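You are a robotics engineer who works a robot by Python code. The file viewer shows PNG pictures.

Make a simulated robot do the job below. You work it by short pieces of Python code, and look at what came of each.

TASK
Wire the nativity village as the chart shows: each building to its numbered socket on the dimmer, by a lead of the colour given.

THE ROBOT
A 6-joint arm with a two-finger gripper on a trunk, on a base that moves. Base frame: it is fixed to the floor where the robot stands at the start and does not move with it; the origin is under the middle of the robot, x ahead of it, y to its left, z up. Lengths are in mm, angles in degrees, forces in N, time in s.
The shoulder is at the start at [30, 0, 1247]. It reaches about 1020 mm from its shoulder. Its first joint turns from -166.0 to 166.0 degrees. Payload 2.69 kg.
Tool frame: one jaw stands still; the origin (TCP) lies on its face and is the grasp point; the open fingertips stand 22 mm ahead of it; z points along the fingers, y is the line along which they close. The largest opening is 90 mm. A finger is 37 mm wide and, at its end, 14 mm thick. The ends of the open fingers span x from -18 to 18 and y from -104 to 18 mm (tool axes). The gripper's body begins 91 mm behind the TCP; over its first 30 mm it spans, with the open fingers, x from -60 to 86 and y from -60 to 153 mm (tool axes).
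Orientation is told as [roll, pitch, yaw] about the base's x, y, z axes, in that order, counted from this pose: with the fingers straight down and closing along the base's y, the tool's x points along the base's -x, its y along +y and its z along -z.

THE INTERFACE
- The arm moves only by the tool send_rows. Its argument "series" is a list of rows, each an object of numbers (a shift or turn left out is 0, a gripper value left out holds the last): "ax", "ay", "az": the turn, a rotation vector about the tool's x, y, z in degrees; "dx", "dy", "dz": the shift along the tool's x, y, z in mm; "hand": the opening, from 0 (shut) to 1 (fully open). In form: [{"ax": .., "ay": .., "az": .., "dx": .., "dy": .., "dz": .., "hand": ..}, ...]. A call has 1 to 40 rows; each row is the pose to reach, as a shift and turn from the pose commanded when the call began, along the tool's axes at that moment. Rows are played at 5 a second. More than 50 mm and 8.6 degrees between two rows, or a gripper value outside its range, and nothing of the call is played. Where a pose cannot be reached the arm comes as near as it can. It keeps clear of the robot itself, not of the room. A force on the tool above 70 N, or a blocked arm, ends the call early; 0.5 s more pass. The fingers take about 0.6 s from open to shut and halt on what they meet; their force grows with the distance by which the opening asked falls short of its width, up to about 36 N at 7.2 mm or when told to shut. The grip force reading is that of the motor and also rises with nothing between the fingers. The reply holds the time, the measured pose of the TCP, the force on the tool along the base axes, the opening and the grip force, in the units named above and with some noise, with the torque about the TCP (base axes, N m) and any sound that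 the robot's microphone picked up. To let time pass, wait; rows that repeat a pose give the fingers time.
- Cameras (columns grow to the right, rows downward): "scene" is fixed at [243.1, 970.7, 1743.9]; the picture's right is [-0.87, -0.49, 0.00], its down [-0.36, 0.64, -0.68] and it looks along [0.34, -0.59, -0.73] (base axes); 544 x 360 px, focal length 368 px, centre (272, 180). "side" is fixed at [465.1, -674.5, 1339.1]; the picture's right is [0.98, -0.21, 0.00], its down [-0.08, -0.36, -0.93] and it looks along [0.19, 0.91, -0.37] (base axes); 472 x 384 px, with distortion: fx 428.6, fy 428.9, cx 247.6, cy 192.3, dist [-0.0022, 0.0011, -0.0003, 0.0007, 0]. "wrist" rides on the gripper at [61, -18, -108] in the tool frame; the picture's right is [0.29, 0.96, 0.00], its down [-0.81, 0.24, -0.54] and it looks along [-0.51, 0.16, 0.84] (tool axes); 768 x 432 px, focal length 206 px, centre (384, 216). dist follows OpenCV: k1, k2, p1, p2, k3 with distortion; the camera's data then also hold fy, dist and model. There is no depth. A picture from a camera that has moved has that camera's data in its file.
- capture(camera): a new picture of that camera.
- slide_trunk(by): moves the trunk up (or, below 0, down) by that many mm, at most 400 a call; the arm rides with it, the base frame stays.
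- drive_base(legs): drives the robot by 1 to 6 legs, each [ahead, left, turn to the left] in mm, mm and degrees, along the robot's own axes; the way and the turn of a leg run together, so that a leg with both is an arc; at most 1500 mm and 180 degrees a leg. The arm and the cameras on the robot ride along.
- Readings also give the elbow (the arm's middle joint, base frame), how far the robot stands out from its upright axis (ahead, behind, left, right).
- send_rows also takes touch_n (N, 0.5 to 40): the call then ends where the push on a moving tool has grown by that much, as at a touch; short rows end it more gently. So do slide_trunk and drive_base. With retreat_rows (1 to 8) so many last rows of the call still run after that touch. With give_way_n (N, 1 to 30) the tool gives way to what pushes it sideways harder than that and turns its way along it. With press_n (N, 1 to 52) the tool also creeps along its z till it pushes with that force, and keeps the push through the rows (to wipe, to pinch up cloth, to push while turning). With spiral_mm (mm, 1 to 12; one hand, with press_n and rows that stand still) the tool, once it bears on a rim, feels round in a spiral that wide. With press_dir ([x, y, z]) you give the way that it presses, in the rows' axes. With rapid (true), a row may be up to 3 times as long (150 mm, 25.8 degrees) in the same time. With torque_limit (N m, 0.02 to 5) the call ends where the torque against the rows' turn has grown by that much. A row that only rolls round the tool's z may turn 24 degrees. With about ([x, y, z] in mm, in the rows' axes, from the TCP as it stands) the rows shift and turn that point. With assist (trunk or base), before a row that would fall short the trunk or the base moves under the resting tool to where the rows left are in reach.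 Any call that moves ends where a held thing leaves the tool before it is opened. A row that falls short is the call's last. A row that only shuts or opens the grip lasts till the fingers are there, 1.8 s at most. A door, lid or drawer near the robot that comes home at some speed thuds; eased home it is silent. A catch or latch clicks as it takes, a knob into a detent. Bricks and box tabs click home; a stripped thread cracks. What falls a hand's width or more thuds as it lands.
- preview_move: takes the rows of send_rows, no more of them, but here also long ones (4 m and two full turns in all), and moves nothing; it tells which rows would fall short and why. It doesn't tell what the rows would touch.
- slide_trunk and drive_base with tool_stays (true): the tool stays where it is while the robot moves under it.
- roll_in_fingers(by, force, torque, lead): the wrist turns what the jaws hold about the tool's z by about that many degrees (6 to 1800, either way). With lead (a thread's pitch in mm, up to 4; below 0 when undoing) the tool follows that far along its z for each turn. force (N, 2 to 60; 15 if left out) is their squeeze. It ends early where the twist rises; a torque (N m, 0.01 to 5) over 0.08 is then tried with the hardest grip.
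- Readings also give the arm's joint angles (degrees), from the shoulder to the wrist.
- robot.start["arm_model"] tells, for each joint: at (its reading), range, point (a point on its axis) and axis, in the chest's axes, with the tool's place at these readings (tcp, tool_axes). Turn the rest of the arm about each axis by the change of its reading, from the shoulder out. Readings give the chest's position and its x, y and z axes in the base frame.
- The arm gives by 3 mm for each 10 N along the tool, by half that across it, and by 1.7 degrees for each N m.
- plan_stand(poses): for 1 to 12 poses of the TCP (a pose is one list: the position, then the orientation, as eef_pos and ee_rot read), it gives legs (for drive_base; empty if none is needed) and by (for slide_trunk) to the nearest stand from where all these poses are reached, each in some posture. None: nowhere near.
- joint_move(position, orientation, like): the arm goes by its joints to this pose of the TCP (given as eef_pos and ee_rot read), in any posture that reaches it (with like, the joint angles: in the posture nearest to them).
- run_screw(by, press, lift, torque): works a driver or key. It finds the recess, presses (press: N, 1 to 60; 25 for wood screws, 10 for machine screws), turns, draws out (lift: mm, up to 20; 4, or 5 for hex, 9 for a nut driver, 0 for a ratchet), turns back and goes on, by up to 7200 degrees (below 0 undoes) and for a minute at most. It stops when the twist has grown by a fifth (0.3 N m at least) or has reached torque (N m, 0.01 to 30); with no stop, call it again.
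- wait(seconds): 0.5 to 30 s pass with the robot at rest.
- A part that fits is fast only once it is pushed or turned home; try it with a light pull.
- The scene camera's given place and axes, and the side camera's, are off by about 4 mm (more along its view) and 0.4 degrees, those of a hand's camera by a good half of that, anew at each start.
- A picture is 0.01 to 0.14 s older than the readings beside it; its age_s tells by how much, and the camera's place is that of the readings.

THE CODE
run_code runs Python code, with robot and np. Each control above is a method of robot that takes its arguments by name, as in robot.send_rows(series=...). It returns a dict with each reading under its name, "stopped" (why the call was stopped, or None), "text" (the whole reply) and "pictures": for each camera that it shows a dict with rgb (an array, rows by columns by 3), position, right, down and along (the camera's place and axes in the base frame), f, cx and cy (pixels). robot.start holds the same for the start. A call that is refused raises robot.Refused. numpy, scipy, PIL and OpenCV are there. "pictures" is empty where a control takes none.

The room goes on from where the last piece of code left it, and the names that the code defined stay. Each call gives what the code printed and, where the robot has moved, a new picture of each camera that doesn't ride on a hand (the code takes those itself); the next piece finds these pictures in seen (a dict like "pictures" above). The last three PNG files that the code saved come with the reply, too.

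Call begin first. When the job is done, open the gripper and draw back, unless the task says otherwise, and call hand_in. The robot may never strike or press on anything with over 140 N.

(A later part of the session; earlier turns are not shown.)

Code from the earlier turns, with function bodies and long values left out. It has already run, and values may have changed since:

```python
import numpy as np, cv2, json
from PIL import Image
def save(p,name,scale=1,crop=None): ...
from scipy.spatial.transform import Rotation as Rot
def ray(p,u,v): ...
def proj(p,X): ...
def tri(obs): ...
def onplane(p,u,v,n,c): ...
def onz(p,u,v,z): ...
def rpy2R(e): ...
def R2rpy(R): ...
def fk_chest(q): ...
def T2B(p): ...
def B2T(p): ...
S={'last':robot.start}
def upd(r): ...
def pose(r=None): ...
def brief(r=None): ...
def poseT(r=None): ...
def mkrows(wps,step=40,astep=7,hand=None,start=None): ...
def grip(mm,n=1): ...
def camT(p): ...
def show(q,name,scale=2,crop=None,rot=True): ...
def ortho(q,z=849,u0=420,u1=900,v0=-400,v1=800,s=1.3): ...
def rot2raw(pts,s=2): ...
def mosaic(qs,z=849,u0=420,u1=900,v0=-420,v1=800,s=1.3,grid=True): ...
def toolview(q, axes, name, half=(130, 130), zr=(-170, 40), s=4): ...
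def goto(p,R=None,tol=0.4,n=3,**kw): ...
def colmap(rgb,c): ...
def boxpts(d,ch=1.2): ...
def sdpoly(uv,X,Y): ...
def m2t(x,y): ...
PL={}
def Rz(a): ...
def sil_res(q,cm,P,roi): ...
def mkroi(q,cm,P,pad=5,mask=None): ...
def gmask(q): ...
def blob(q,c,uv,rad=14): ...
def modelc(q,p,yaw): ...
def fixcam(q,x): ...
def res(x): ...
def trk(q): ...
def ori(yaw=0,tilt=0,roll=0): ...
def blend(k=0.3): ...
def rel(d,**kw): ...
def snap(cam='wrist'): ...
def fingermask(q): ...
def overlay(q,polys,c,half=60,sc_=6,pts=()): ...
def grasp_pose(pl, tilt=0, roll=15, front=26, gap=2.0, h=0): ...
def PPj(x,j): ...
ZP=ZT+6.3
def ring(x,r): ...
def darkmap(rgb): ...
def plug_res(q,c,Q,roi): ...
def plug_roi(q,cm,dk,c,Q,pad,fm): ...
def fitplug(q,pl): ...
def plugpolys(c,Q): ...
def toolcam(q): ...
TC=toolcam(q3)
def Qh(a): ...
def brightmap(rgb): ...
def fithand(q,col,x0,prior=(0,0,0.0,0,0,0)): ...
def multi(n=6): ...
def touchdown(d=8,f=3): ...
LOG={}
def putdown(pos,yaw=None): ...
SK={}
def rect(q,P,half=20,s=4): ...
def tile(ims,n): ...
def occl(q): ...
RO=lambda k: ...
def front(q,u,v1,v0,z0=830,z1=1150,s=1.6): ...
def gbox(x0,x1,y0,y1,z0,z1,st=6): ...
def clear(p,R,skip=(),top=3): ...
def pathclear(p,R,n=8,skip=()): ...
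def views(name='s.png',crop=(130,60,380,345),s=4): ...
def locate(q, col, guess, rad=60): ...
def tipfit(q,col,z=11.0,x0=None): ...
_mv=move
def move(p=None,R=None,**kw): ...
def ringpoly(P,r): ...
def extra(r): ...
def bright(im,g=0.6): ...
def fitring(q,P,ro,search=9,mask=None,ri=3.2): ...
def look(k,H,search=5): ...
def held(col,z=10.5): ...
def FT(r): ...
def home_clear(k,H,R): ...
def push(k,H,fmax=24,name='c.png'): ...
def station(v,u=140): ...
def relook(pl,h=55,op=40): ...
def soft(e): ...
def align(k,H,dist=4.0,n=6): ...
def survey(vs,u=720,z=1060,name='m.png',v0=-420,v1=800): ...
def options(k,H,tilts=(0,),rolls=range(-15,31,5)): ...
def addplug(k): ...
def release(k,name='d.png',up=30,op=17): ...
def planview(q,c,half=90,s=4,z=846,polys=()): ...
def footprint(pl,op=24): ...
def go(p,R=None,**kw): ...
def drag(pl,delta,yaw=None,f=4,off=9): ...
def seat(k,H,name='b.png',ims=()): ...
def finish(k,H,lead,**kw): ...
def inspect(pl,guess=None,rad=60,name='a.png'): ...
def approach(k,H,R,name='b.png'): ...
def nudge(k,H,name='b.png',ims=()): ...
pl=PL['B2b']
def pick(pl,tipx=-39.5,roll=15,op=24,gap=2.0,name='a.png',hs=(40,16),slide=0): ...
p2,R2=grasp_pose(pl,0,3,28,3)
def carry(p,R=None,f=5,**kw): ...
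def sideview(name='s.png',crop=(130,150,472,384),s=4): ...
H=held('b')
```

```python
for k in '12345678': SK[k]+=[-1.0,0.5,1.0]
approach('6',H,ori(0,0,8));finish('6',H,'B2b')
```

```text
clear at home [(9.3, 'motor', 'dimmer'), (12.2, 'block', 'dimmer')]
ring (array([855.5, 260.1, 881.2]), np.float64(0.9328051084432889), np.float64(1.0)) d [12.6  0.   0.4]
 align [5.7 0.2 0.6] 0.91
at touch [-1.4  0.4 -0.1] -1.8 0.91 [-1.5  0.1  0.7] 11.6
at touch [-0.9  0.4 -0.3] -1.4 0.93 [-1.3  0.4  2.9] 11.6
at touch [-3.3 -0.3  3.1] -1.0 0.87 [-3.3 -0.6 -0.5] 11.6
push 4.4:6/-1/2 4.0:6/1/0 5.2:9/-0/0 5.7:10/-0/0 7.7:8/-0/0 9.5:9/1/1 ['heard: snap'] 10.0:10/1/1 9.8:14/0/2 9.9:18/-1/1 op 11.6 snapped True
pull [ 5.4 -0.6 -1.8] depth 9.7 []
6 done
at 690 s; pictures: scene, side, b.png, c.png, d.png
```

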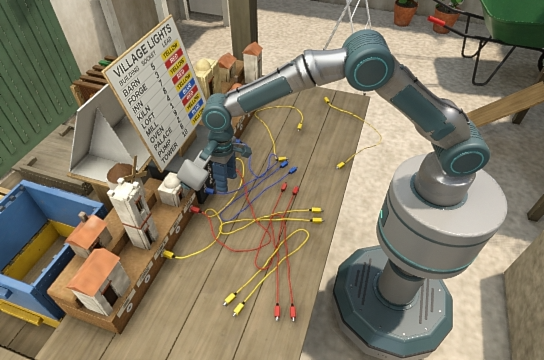

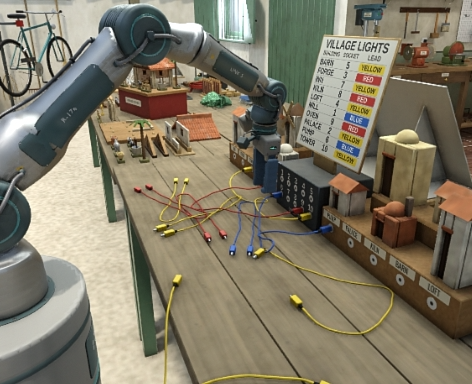

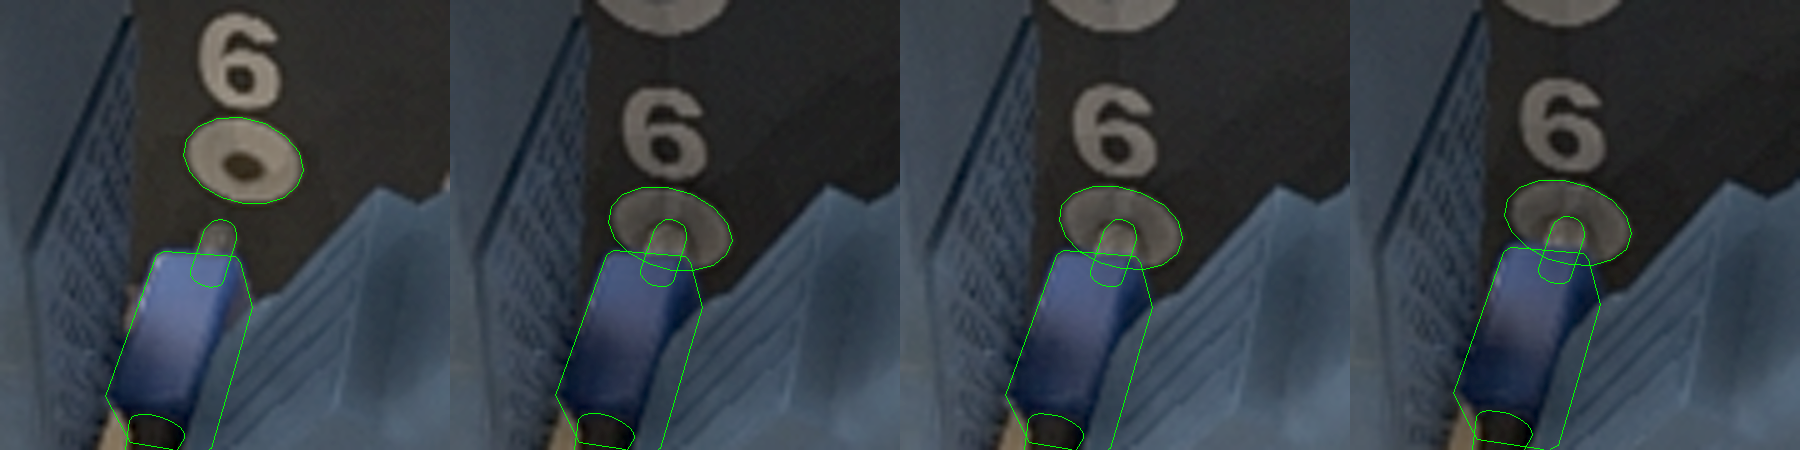

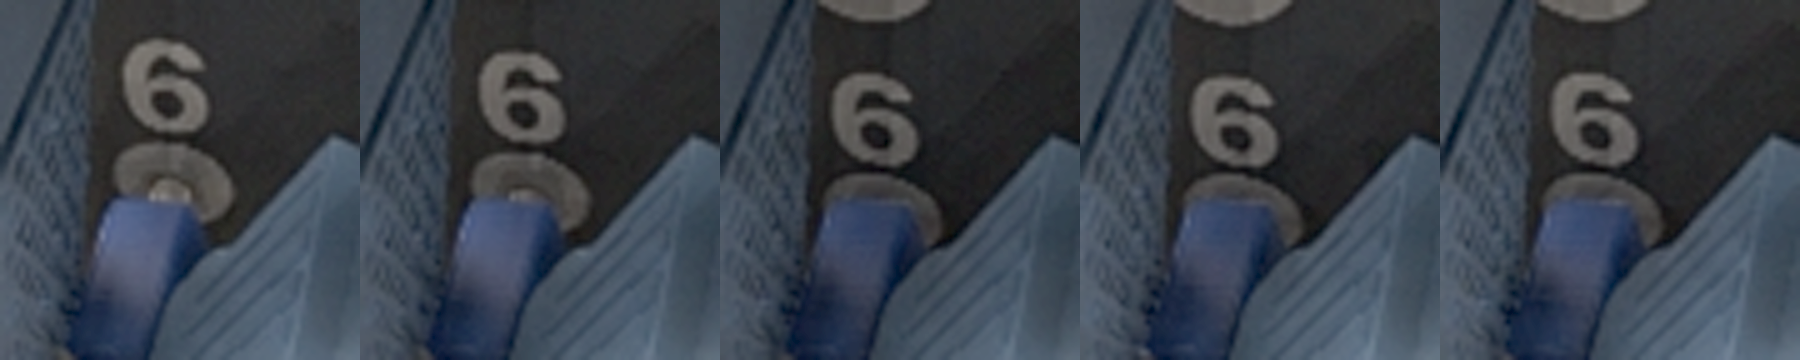

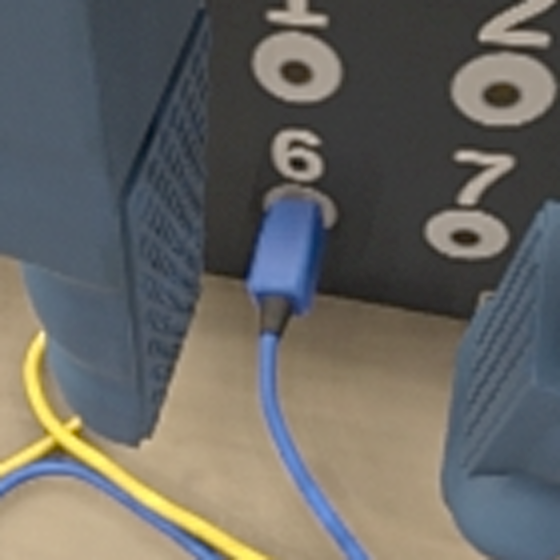

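```python
for k in '12345678': SK[k]+=[0.8,0,-0.6]
move([760,200,990],ori(0,0,0));move([760,60,985],hand=0.7);q=snap()
Image.fromarray(planview(q,[705,45],105,5)).save('a.png');show(q,'b.png')
```

```text
at 693 s; pictures: scene, side, a.png, b.png
```

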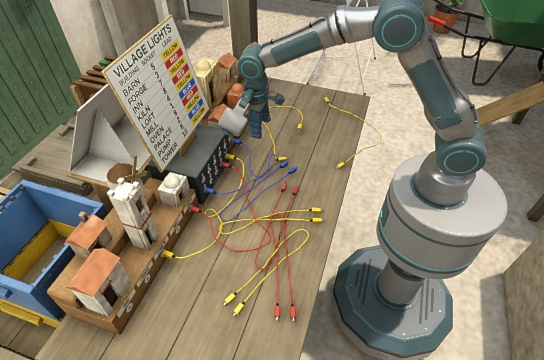

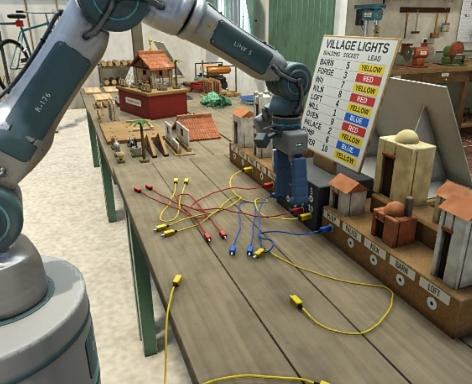

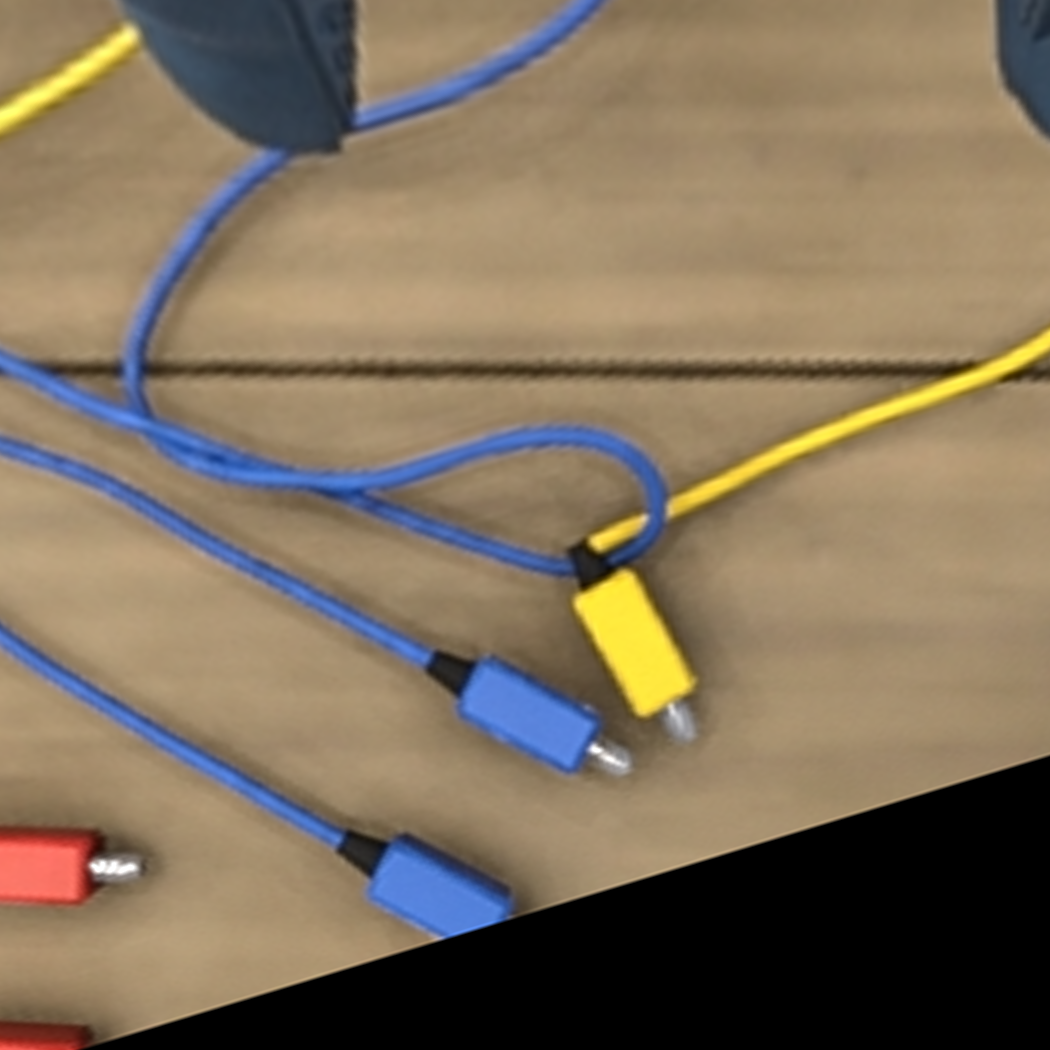

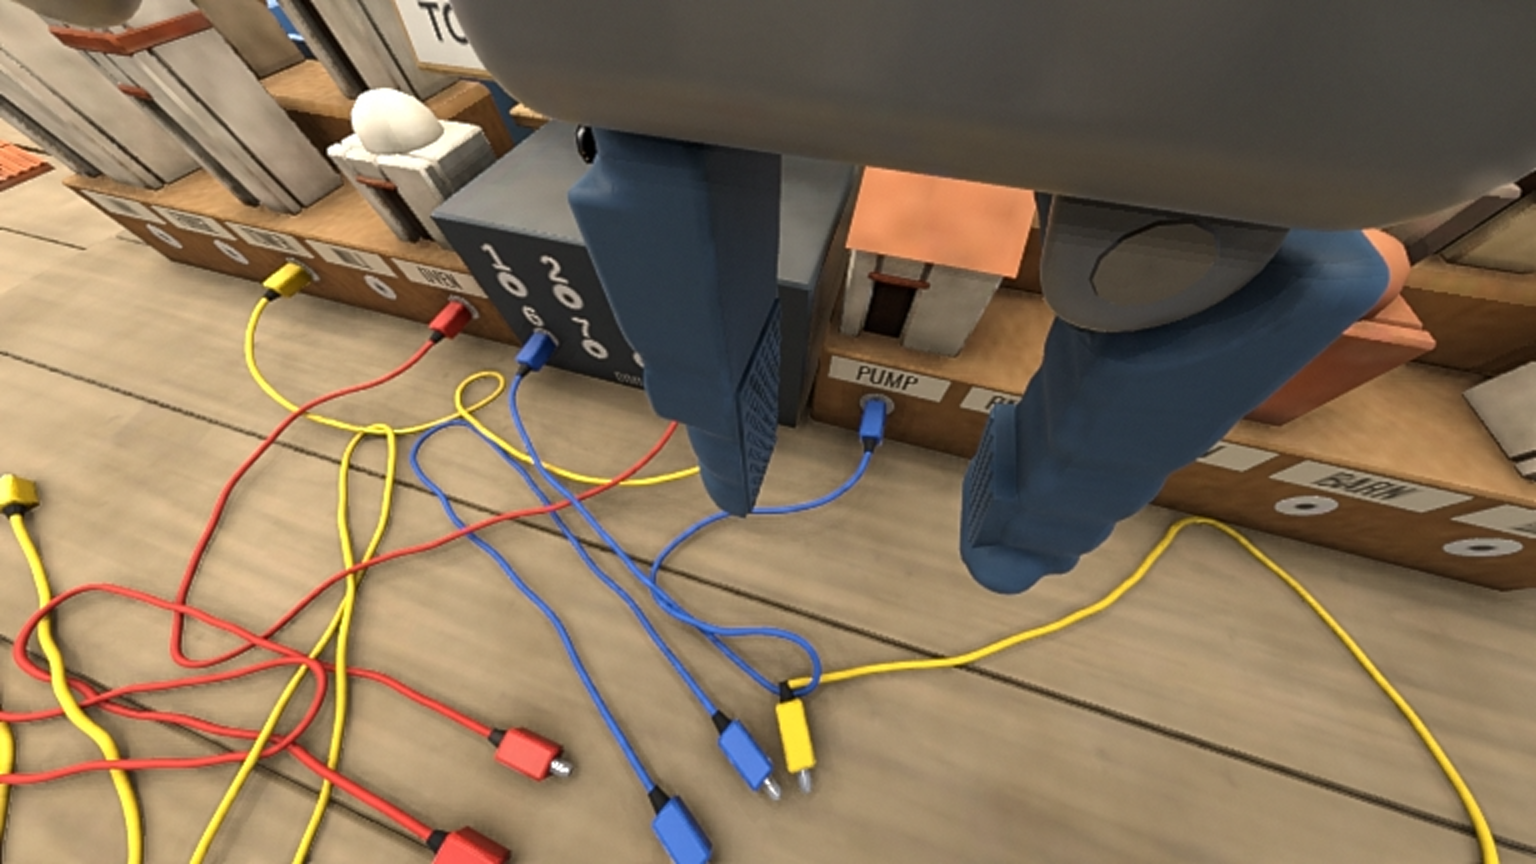

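```python
qs=[]
for p in ([680,280,935],[690,400,935],[800,330,950]):
    go(p,ori(0,0,0),hand=1);qs.append(snap())
Image.fromarray(planview(qs[0],[640,280],80,6)).save('a.png');Image.fromarray(planview(qs[1],[620,390],80,6)).save('b.png');Image.fromarray(planview(qs[2],[765,310],80,6)).save('c.png')
```

```text
at 698 s; pictures: scene, side, a.png, b.png, c.png
```

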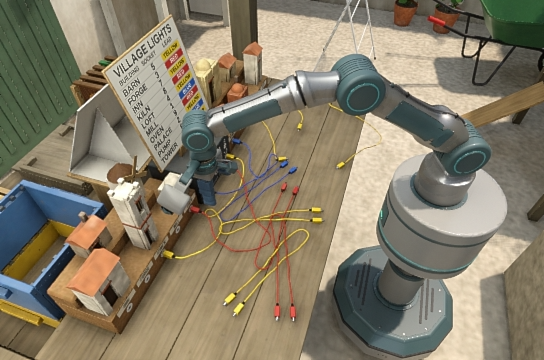

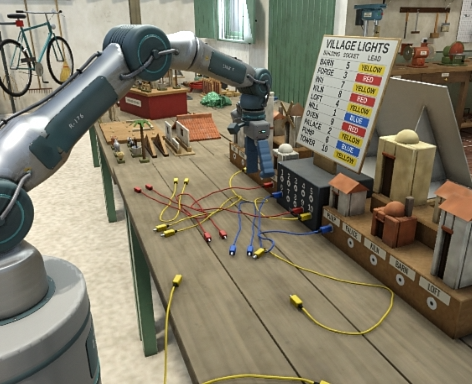

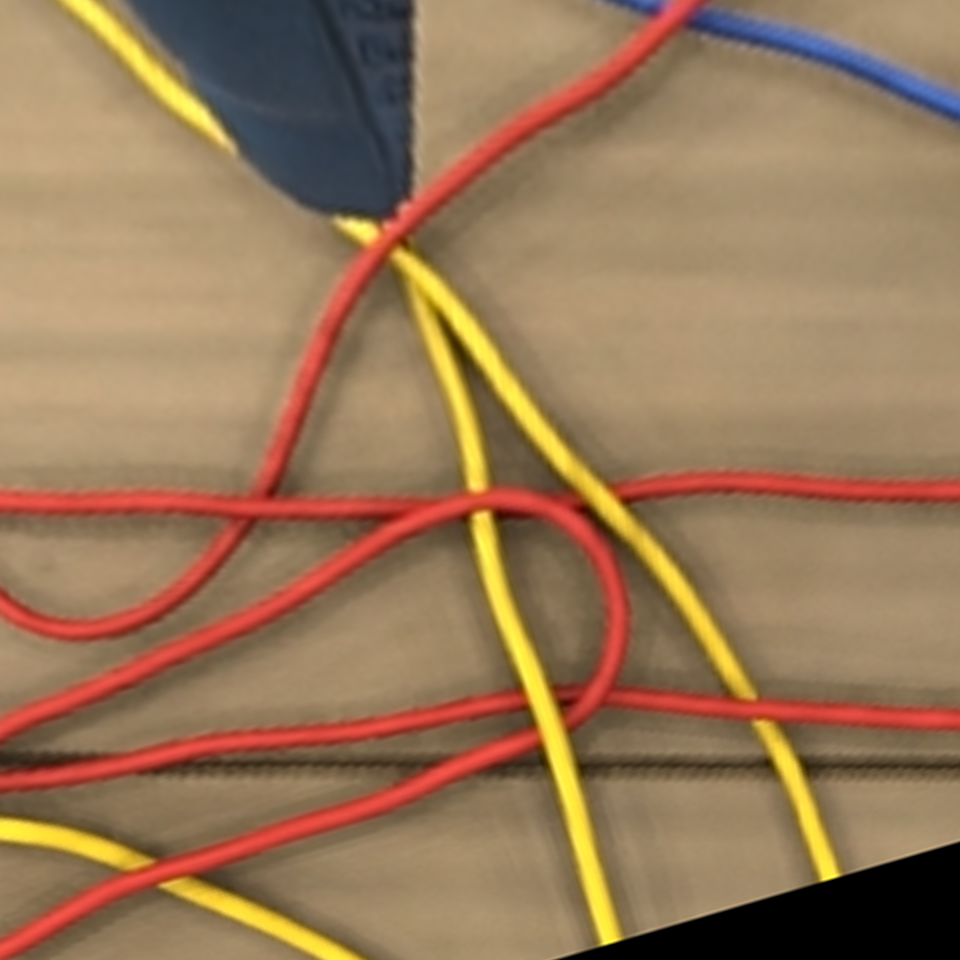

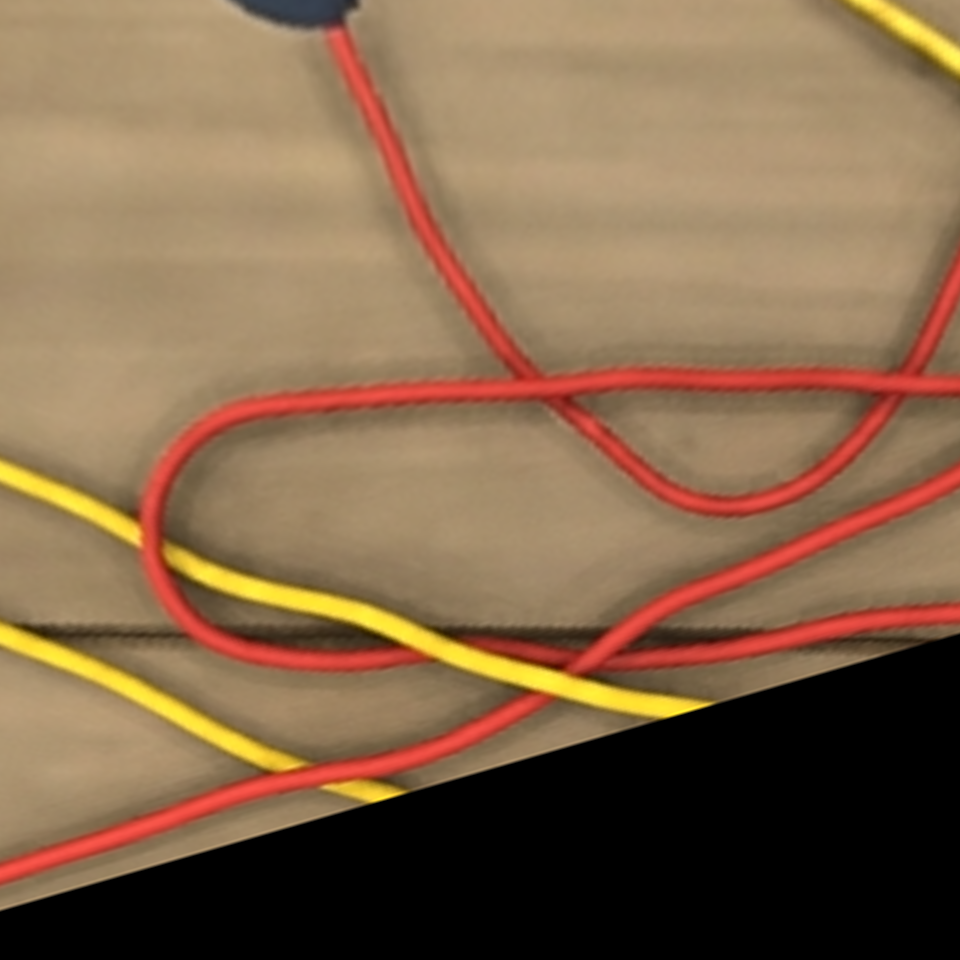

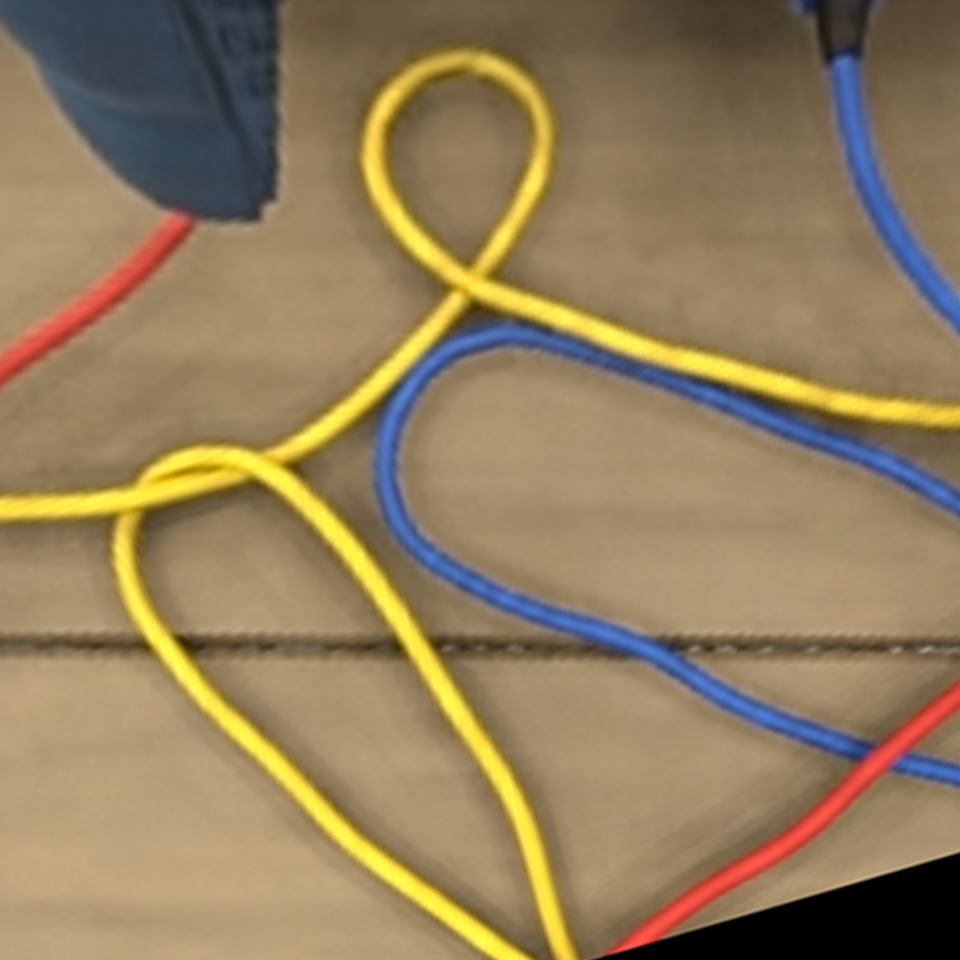

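```python
def wrap(a): return (a+180)%360-180
def lift(pl,rev=False,gy=None,op=24,name='a.png',roll=15,front=16):
    # centred grip, for moving a plug about; gy: approximate gripper yaw
    off=180 if rev else 0
    def gp(): return grasp_pose(dict(pl,yaw=pl['yaw']+off),0,roll,front if not rev else 12.5,2.0)
    p,R=gp();go(p+[0,0,75],R,hand=op/90)
    for h in (42,18):
        p,R=gp();move(p+[0,0,h],R,hand=op/90,k=0.5);q=snap();f=fitplug(q,pl);print('fit',f[0],round(f[1],1),round(f[2],3),'d',f[0]-pl['p'])
        if f[2]>0.3 or np.linalg.norm(f[0]-pl['p'])>12:
            Image.fromarray(overlay(q,plugpolys(f[0],Rz(f[1])),proj(q,f[0]),100,5)).save(name);raise RuntimeError('poor fit')
        pl['p'],pl['yaw']=f[:2]
    ims=[overlay(q,plugpolys(f[0],Rz(f[1])),proj(q,f[0]),45,4)]
    S['cmd']=(q['tcp'],S['cmd'][1]);p,R=gp();move(p+[0,0,16],R,k=0)
    move(p+[0,0,-2],step=1.5,touch_n=3);z1=poseT()[0][2];c=proj(TC,[-5,-7,12])
    if z1>868: brief();Image.fromarray(overlay(snap(),[],c,80,5)).save(name);raise RuntimeError('touched too high')
    grip(15);touchdown(8);z2=poseT()[0][2]
    if z2>863.5: Image.fromarray(overlay(snap(),[],c,80,5)).save(name);raise RuntimeError('second touch too high %s'%z2)
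    grip(0,2)
    try: rel([0,0,10],step=4,k=0);rel([0,0,6],k=0);upd(robot.wait(seconds=2))
    finally: ims.append(overlay(snap(),[],c,45,4));Image.fromarray(np.hstack(ims)).save(name);print('z',z1,z2,'opening',S['last']['opening'],S['last']['finger_force'])
    assert S['last']['opening']>9 and S['last']['finger_force']>25,'not held'
    pl['off']=off
def gyaw(): return R2rpy(S['cmd'][1])[2]
def lay(pl,pos,yaw):
    # yaw: the pin's heading
    R=ori(yaw+pl.get('off',0),0,15);p=np.r_[pos[:2],0]+R[:,1]*[1,1,0]*5
    carry([p[0],p[1],max(880,S['cmd'][0][2])],R);move([p[0],p[1],874],step=15);move([p[0],p[1],855],step=1.5,touch_n=3);z=poseT()[0][2]
    grip(20);rel([0,0,40],step=10,k=0);pl['p']=np.r_[pos[:2],ZP];pl['yaw']=yaw;print('laid at z',z)
def survey(vs,u=700,z=1060,name='m.png',v0=-420,v1=800,u0=420,hand=0):
    qs=[]
    for v in vs:
        uu,vv=(v if isinstance(v,tuple) else (u,v));go([uu,vv,z],ori(0,0,0),hand=hand);qs.append(snap())
    Image.fromarray(mosaic(qs,z=846,u0=u0,v0=v0,v1=v1,s=min(2.2,1600/(v1-v0)))).save(name);return qs
move([680,280,1020],hand=0.3);station(330)
PL['R2b'].update(p=np.array([597,145,ZP]),yaw=-92);pl=PL['R2b'];lift(pl)
carry([585,170,905],ori(-110,0,15));carry([520,240,905],ori(-150,0,15));brief()
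lay(pl,[505,290],-160);rel([30,0,70]);qs=survey([(640,300),(640,160),(600,330)],z=1040,v0=50,v1=620)
```

```text
base [137.9 331.4   0. ] 11.6 None
t 702.2 T [ 679.2  594.9 1022.2] rpyT [0.1 0.  0.6] F [ 0.3 -0.7  0.4] open 27.1 0.0 q [-27.1  26.9   0.   89.3   0.1  63.6  26.9] stop None
fit [597.8 148.4 848.6] -93.9 0.153 d [0.8 3.4 0. ]
fit [598.7 147.6 848.6] -94.2 0.202 d [ 0.9 -0.7  0. ]
z 864.2 861.9 opening 11.6 36.1
t 723.8 T [518.7 242.3 904.3] rpyT [  15.     0.3 -149.8] F [0.3 0.3 0.2] open 11.6 35.7 q [  6.9   8.9   0.  141.8 -31.6  22.9 171.7] stop None
laid at z 889.9
at 738 s; pictures: scene, side, a.png, m.png
```

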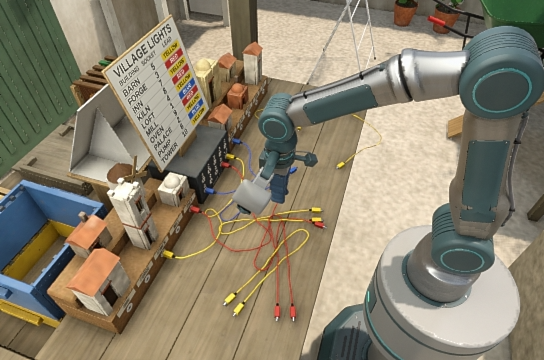

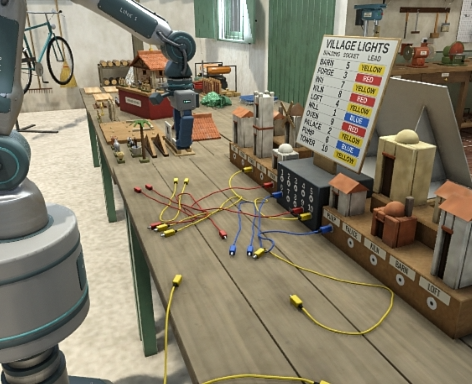

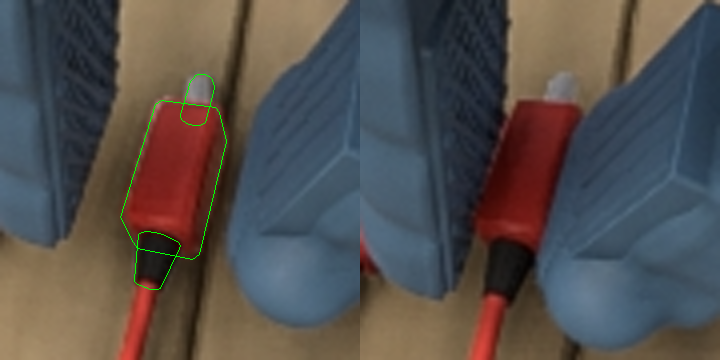

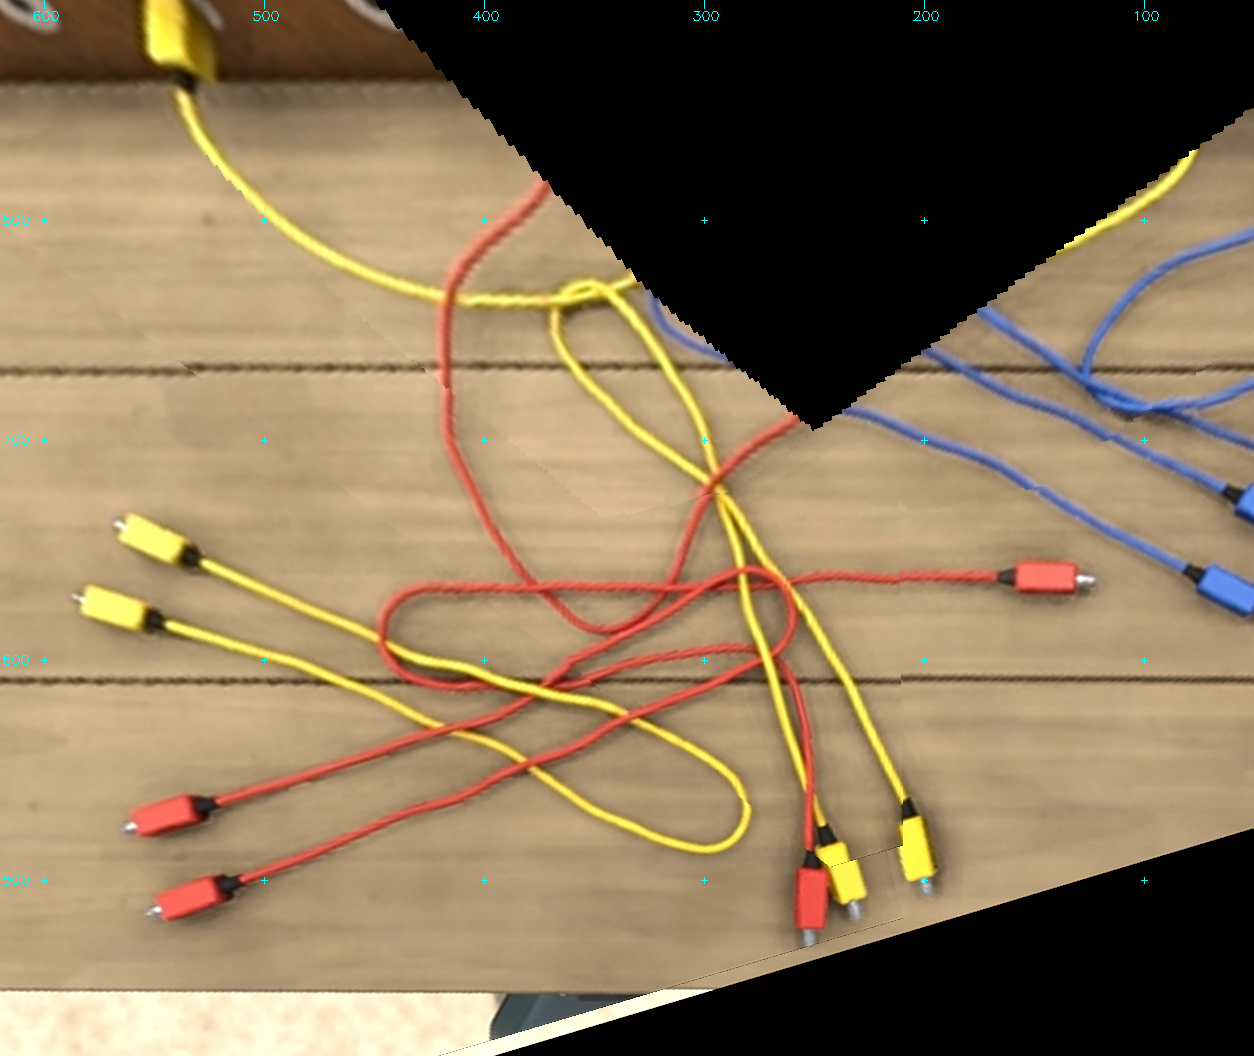

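```python
def reach(p,R):
    rows=mkrows([(np.array(p,float),R)],40,8,start=S['cmd'])
    if len(rows)>40: rows=mkrows([(np.array(p,float),R)],60,12,start=S['cmd'])[:40]
    return robot.preview_move(series=rows)['text']
def move(p=None,R=None,**kw):
    p=S['cmd'][0] if p is None else np.array(p,float);R=S['cmd'][1] if R is None else R
    if np.linalg.norm(p-S['cmd'][0])>12 or np.degrees(Rot.from_matrix(S['cmd'][1].T@R).magnitude())>3:
        t=reach(p,R)
        if 'every row is in reach' not in t: raise RuntimeError('reach: '+t)
    r=_mv(p,R,**kw)
    if r['stopped'] and 'as much as was asked' not in r['stopped']: raise RuntimeError(r['stopped'])
    return r
station(330,60)
pl=PL['Y3b'];pl.update(p=np.array([514,202,ZP]),yaw=-168);lift(pl,rev=True)
carry([530,195,935]);carry([600,300,960],ori(-40,0,10));views('s.png',(170,140,380,345),5)
```

```text
base [ 56.7 328.    0. ] 11.7 None
t 739.1 T [ 525.3  331.2 1038.9] rpyT [-0.   0.1 -0. ] F [ 0.4 -0.3 -0.8] open 0.1 27.4 q [  0.1   7.5   0.  114.5   0.   58.    0.1] stop None
fit [516.8 203.8 848.6] -167.5 0.161 d [2.8 1.8 0. ]
fit [517.3 203.9 848.6] -167.3 0.18 d [0.5 0.1 0. ]
z 863.6 863.3 opening 10.9 36.1
at 760 s; pictures: scene, side, a.png, s.png
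```

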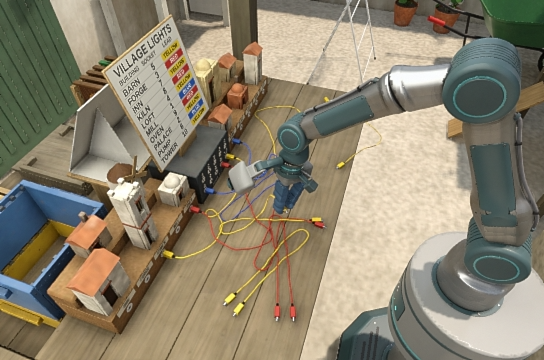

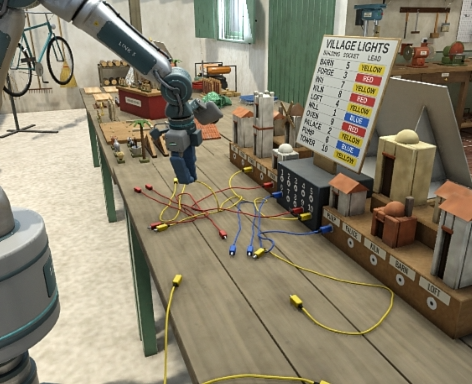

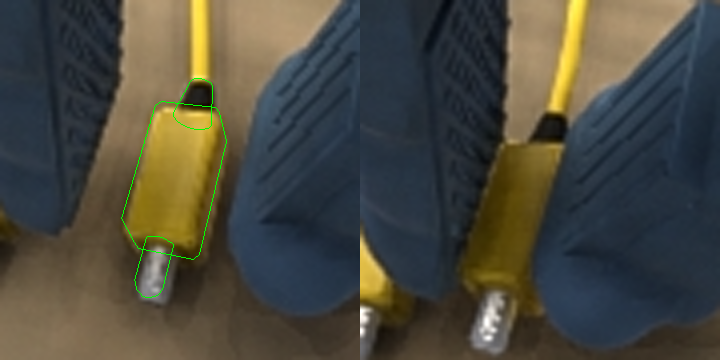

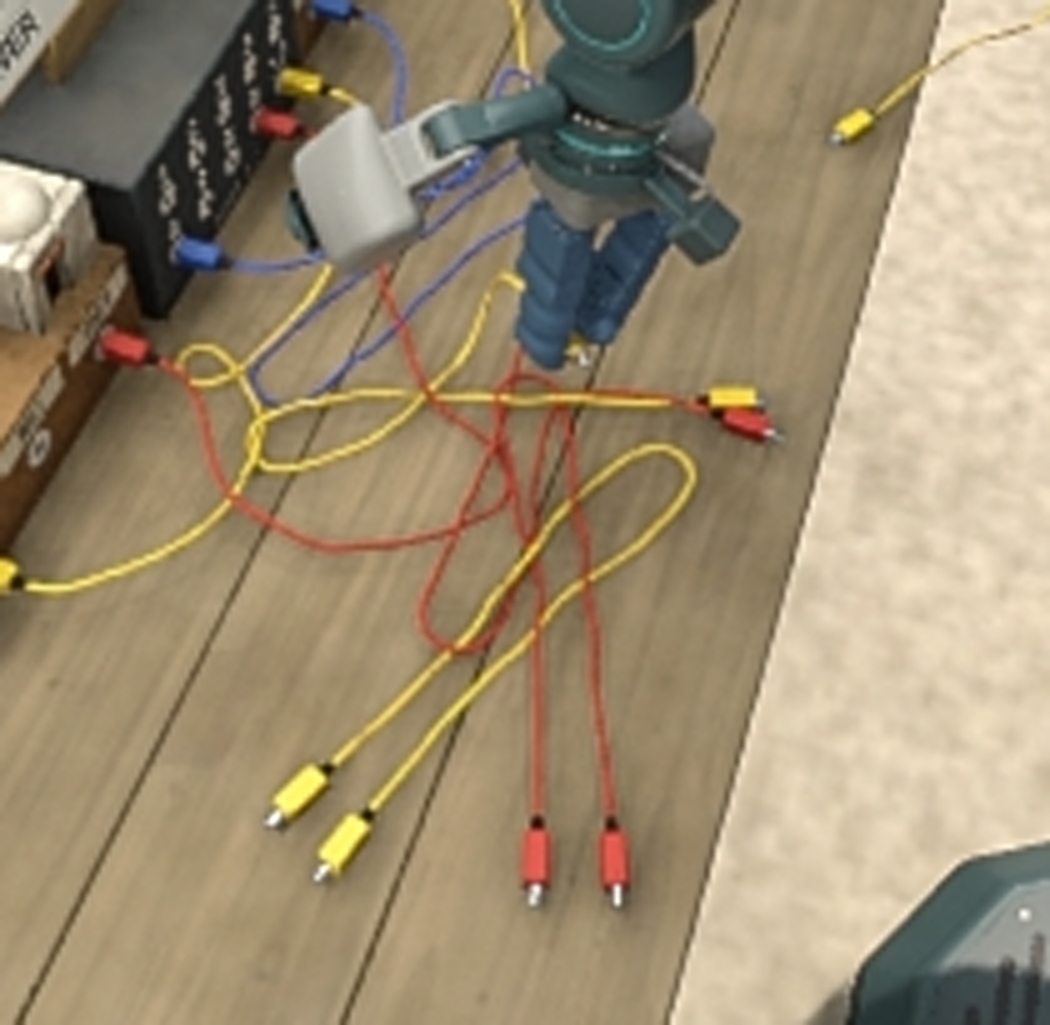

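```python
carry([640,400,945],ori(-80,0,15));carry([700,480,905],ori(-110,0,15));lay(pl,[705,500],70)
rel([-20,0,70]);qs=survey([(700,450),(700,280),(600,330),(600,200)],z=1040,v0=50,v1=620,hand=1)
```

```text
laid at z 864.9
at 785 s; pictures: scene, side, m.png
```

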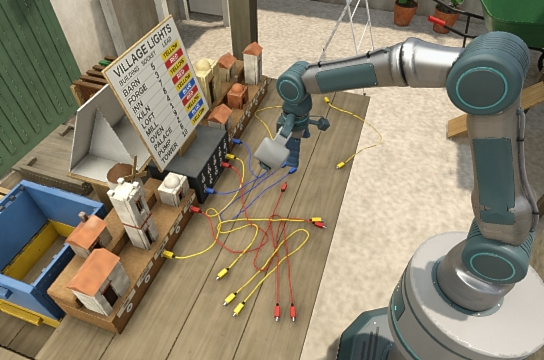

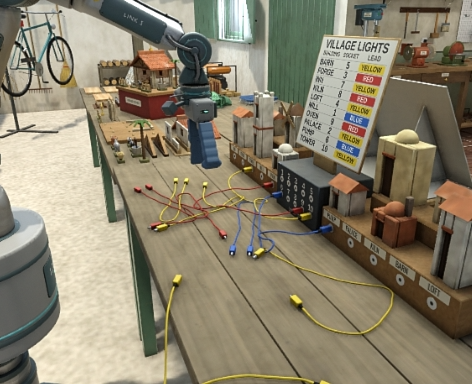

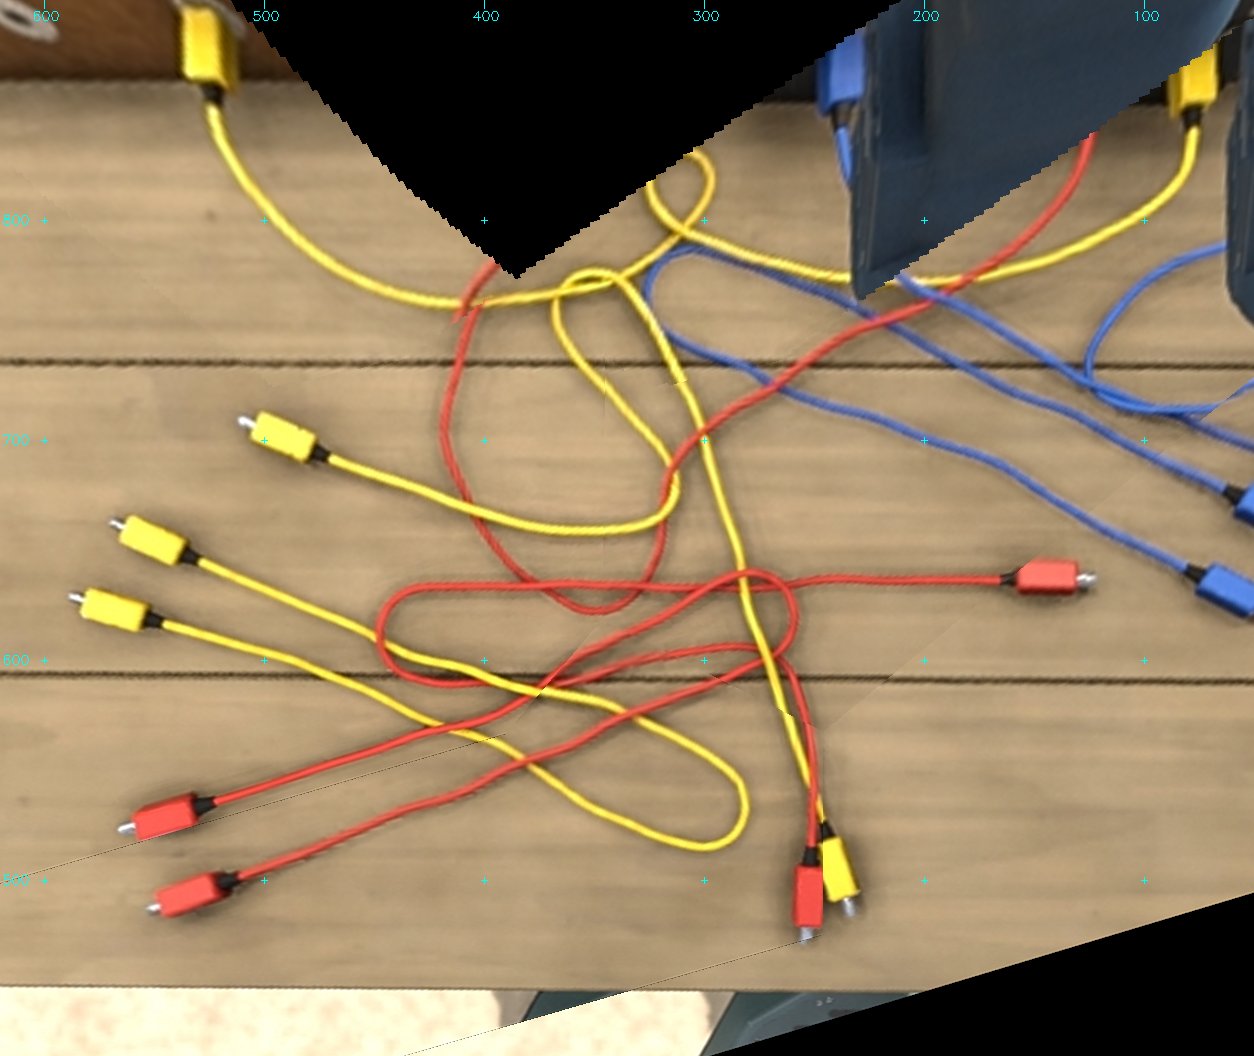

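```python
pl=PL['R2b'];go([560,270,985],ori(0,0,0),hand=0.6);q=snap();l=locate(q,'r',[492,252],25);print(l);pl['p'],pl['yaw']=l[0][:2]
pl['p'][1]+=2;drag(pl,[8,62],yaw=0,off=5);q=inspect(pl,None,30)
```

```text
[(array([493.8, 253.6, 848.6]), np.float64(-182.64650000174427), np.float64(0.19516203413039185))]
touch z 875.2
t 795.1 T [500.6 311.6 875.2] rpyT [-0.1  0.   0.4] F [-0.5 -0.9  4.3] open 7.1 0.1 q [  2.7  20.5   0.  128.2  -0.2  31.2  -2.5] stop None
seen [(array([499.1, 303.6, 848.6]), 146, np.float64(0.16))]
clear [(223.0, 'cam', 'plug6'), (238.5, 'cam', 'plugOVEN')]
at 797 s; pictures: scene, side, a.png
```

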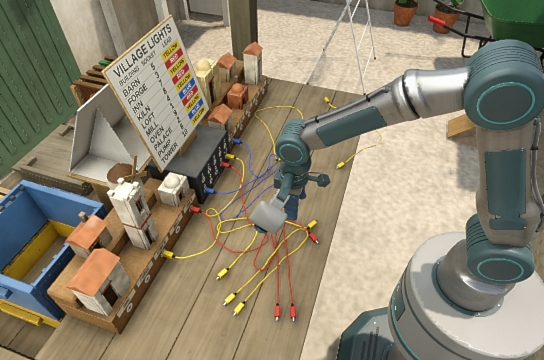

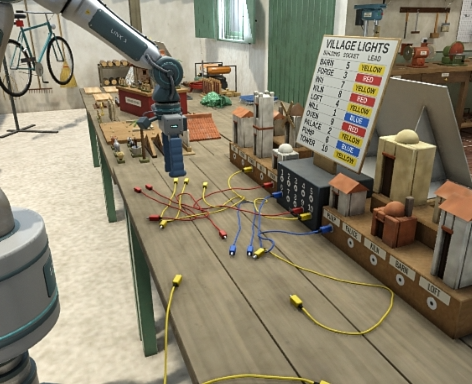

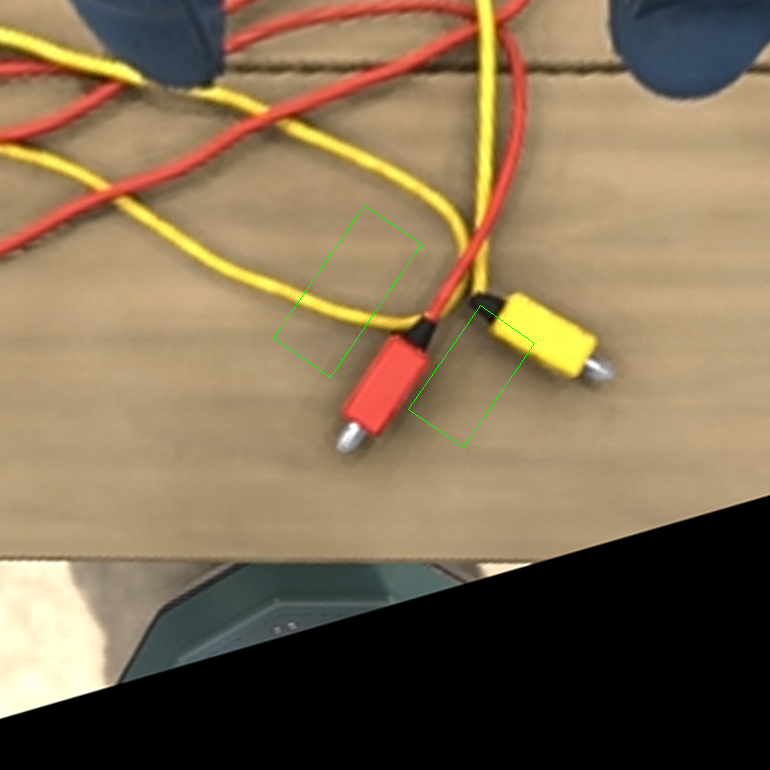

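```python
def lift(pl,rev=False,op=24,name='a.png',roll=15,fwd=0):
    off=180 if rev else 0;front=12.5+fwd if rev else 14-fwd
    def gp(): return grasp_pose(dict(pl,yaw=pl['yaw']+off),0,roll,front,2.0)
    p,R=gp();go(p+[0,0,75],R,hand=op/90)
    for h in (42,18):
        p,R=gp();move(p+[0,0,h],R,hand=op/90,k=0.5);q=snap();f=fitplug(q,pl);print('fit',f[0],round(f[1],1),round(f[2],3),'d',f[0]-pl['p'])
        if f[2]>0.3 or np.linalg.norm(f[0]-pl['p'])>12:
            Image.fromarray(overlay(q,plugpolys(f[0],Rz(f[1])),proj(q,f[0]),100,5)).save(name);raise RuntimeError('poor fit')
        pl['p'],pl['yaw']=f[:2]
    ims=[overlay(q,plugpolys(f[0],Rz(f[1])),proj(q,f[0]),45,4)]
    S['cmd']=(q['tcp'],S['cmd'][1]);p,R=gp();move(p+[0,0,16],R,k=0)
    move(p+[0,0,-2],step=1.5,touch_n=3);z1=poseT()[0][2];c=proj(TC,[-5,-7,12])
    if z1>868: brief();Image.fromarray(overlay(snap(),[],c,80,5)).save(name);raise RuntimeError('touched too high')
    grip(15);touchdown(8);z2=poseT()[0][2]
    if z2>863.8: Image.fromarray(overlay(snap(),[],c,80,5)).save(name);raise RuntimeError('second touch too high %s'%z2)
    grip(0,2)
    try: rel([0,0,10],step=4,k=0);rel([0,0,6],k=0);upd(robot.wait(seconds=2))
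    finally: ims.append(overlay(snap(),[],c,45,4));Image.fromarray(np.hstack(ims)).save(name);print('z',z1,z2,'opening',S['last']['opening'],S['last']['finger_force'])
    assert S['last']['opening']>9 and S['last']['finger_force']>25,'not held'
    pl['off']=off
lift(pl,rev=True,fwd=8,op=22)
carry([510,290,915]);carry([530,210,915],ori(20,0,15));carry([575,165,895],ori(70,0,15));lay(pl,[585,150],-100)
rel([0,0,70]);views('s.png',(170,140,380,345),5)
```

```text
fit [501.2 302.5 848.6] 146.4 0.128 d [ 2.1 -1.1  0. ]
fit [500.9 303.9 848.6] 147.1 0.165 d [-0.3  1.4  0. ]
z 863.0 861.4 opening 11.9 35.9
laid at z 860.5
at 828 s; pictures: scene, side, a.png, s.png
```

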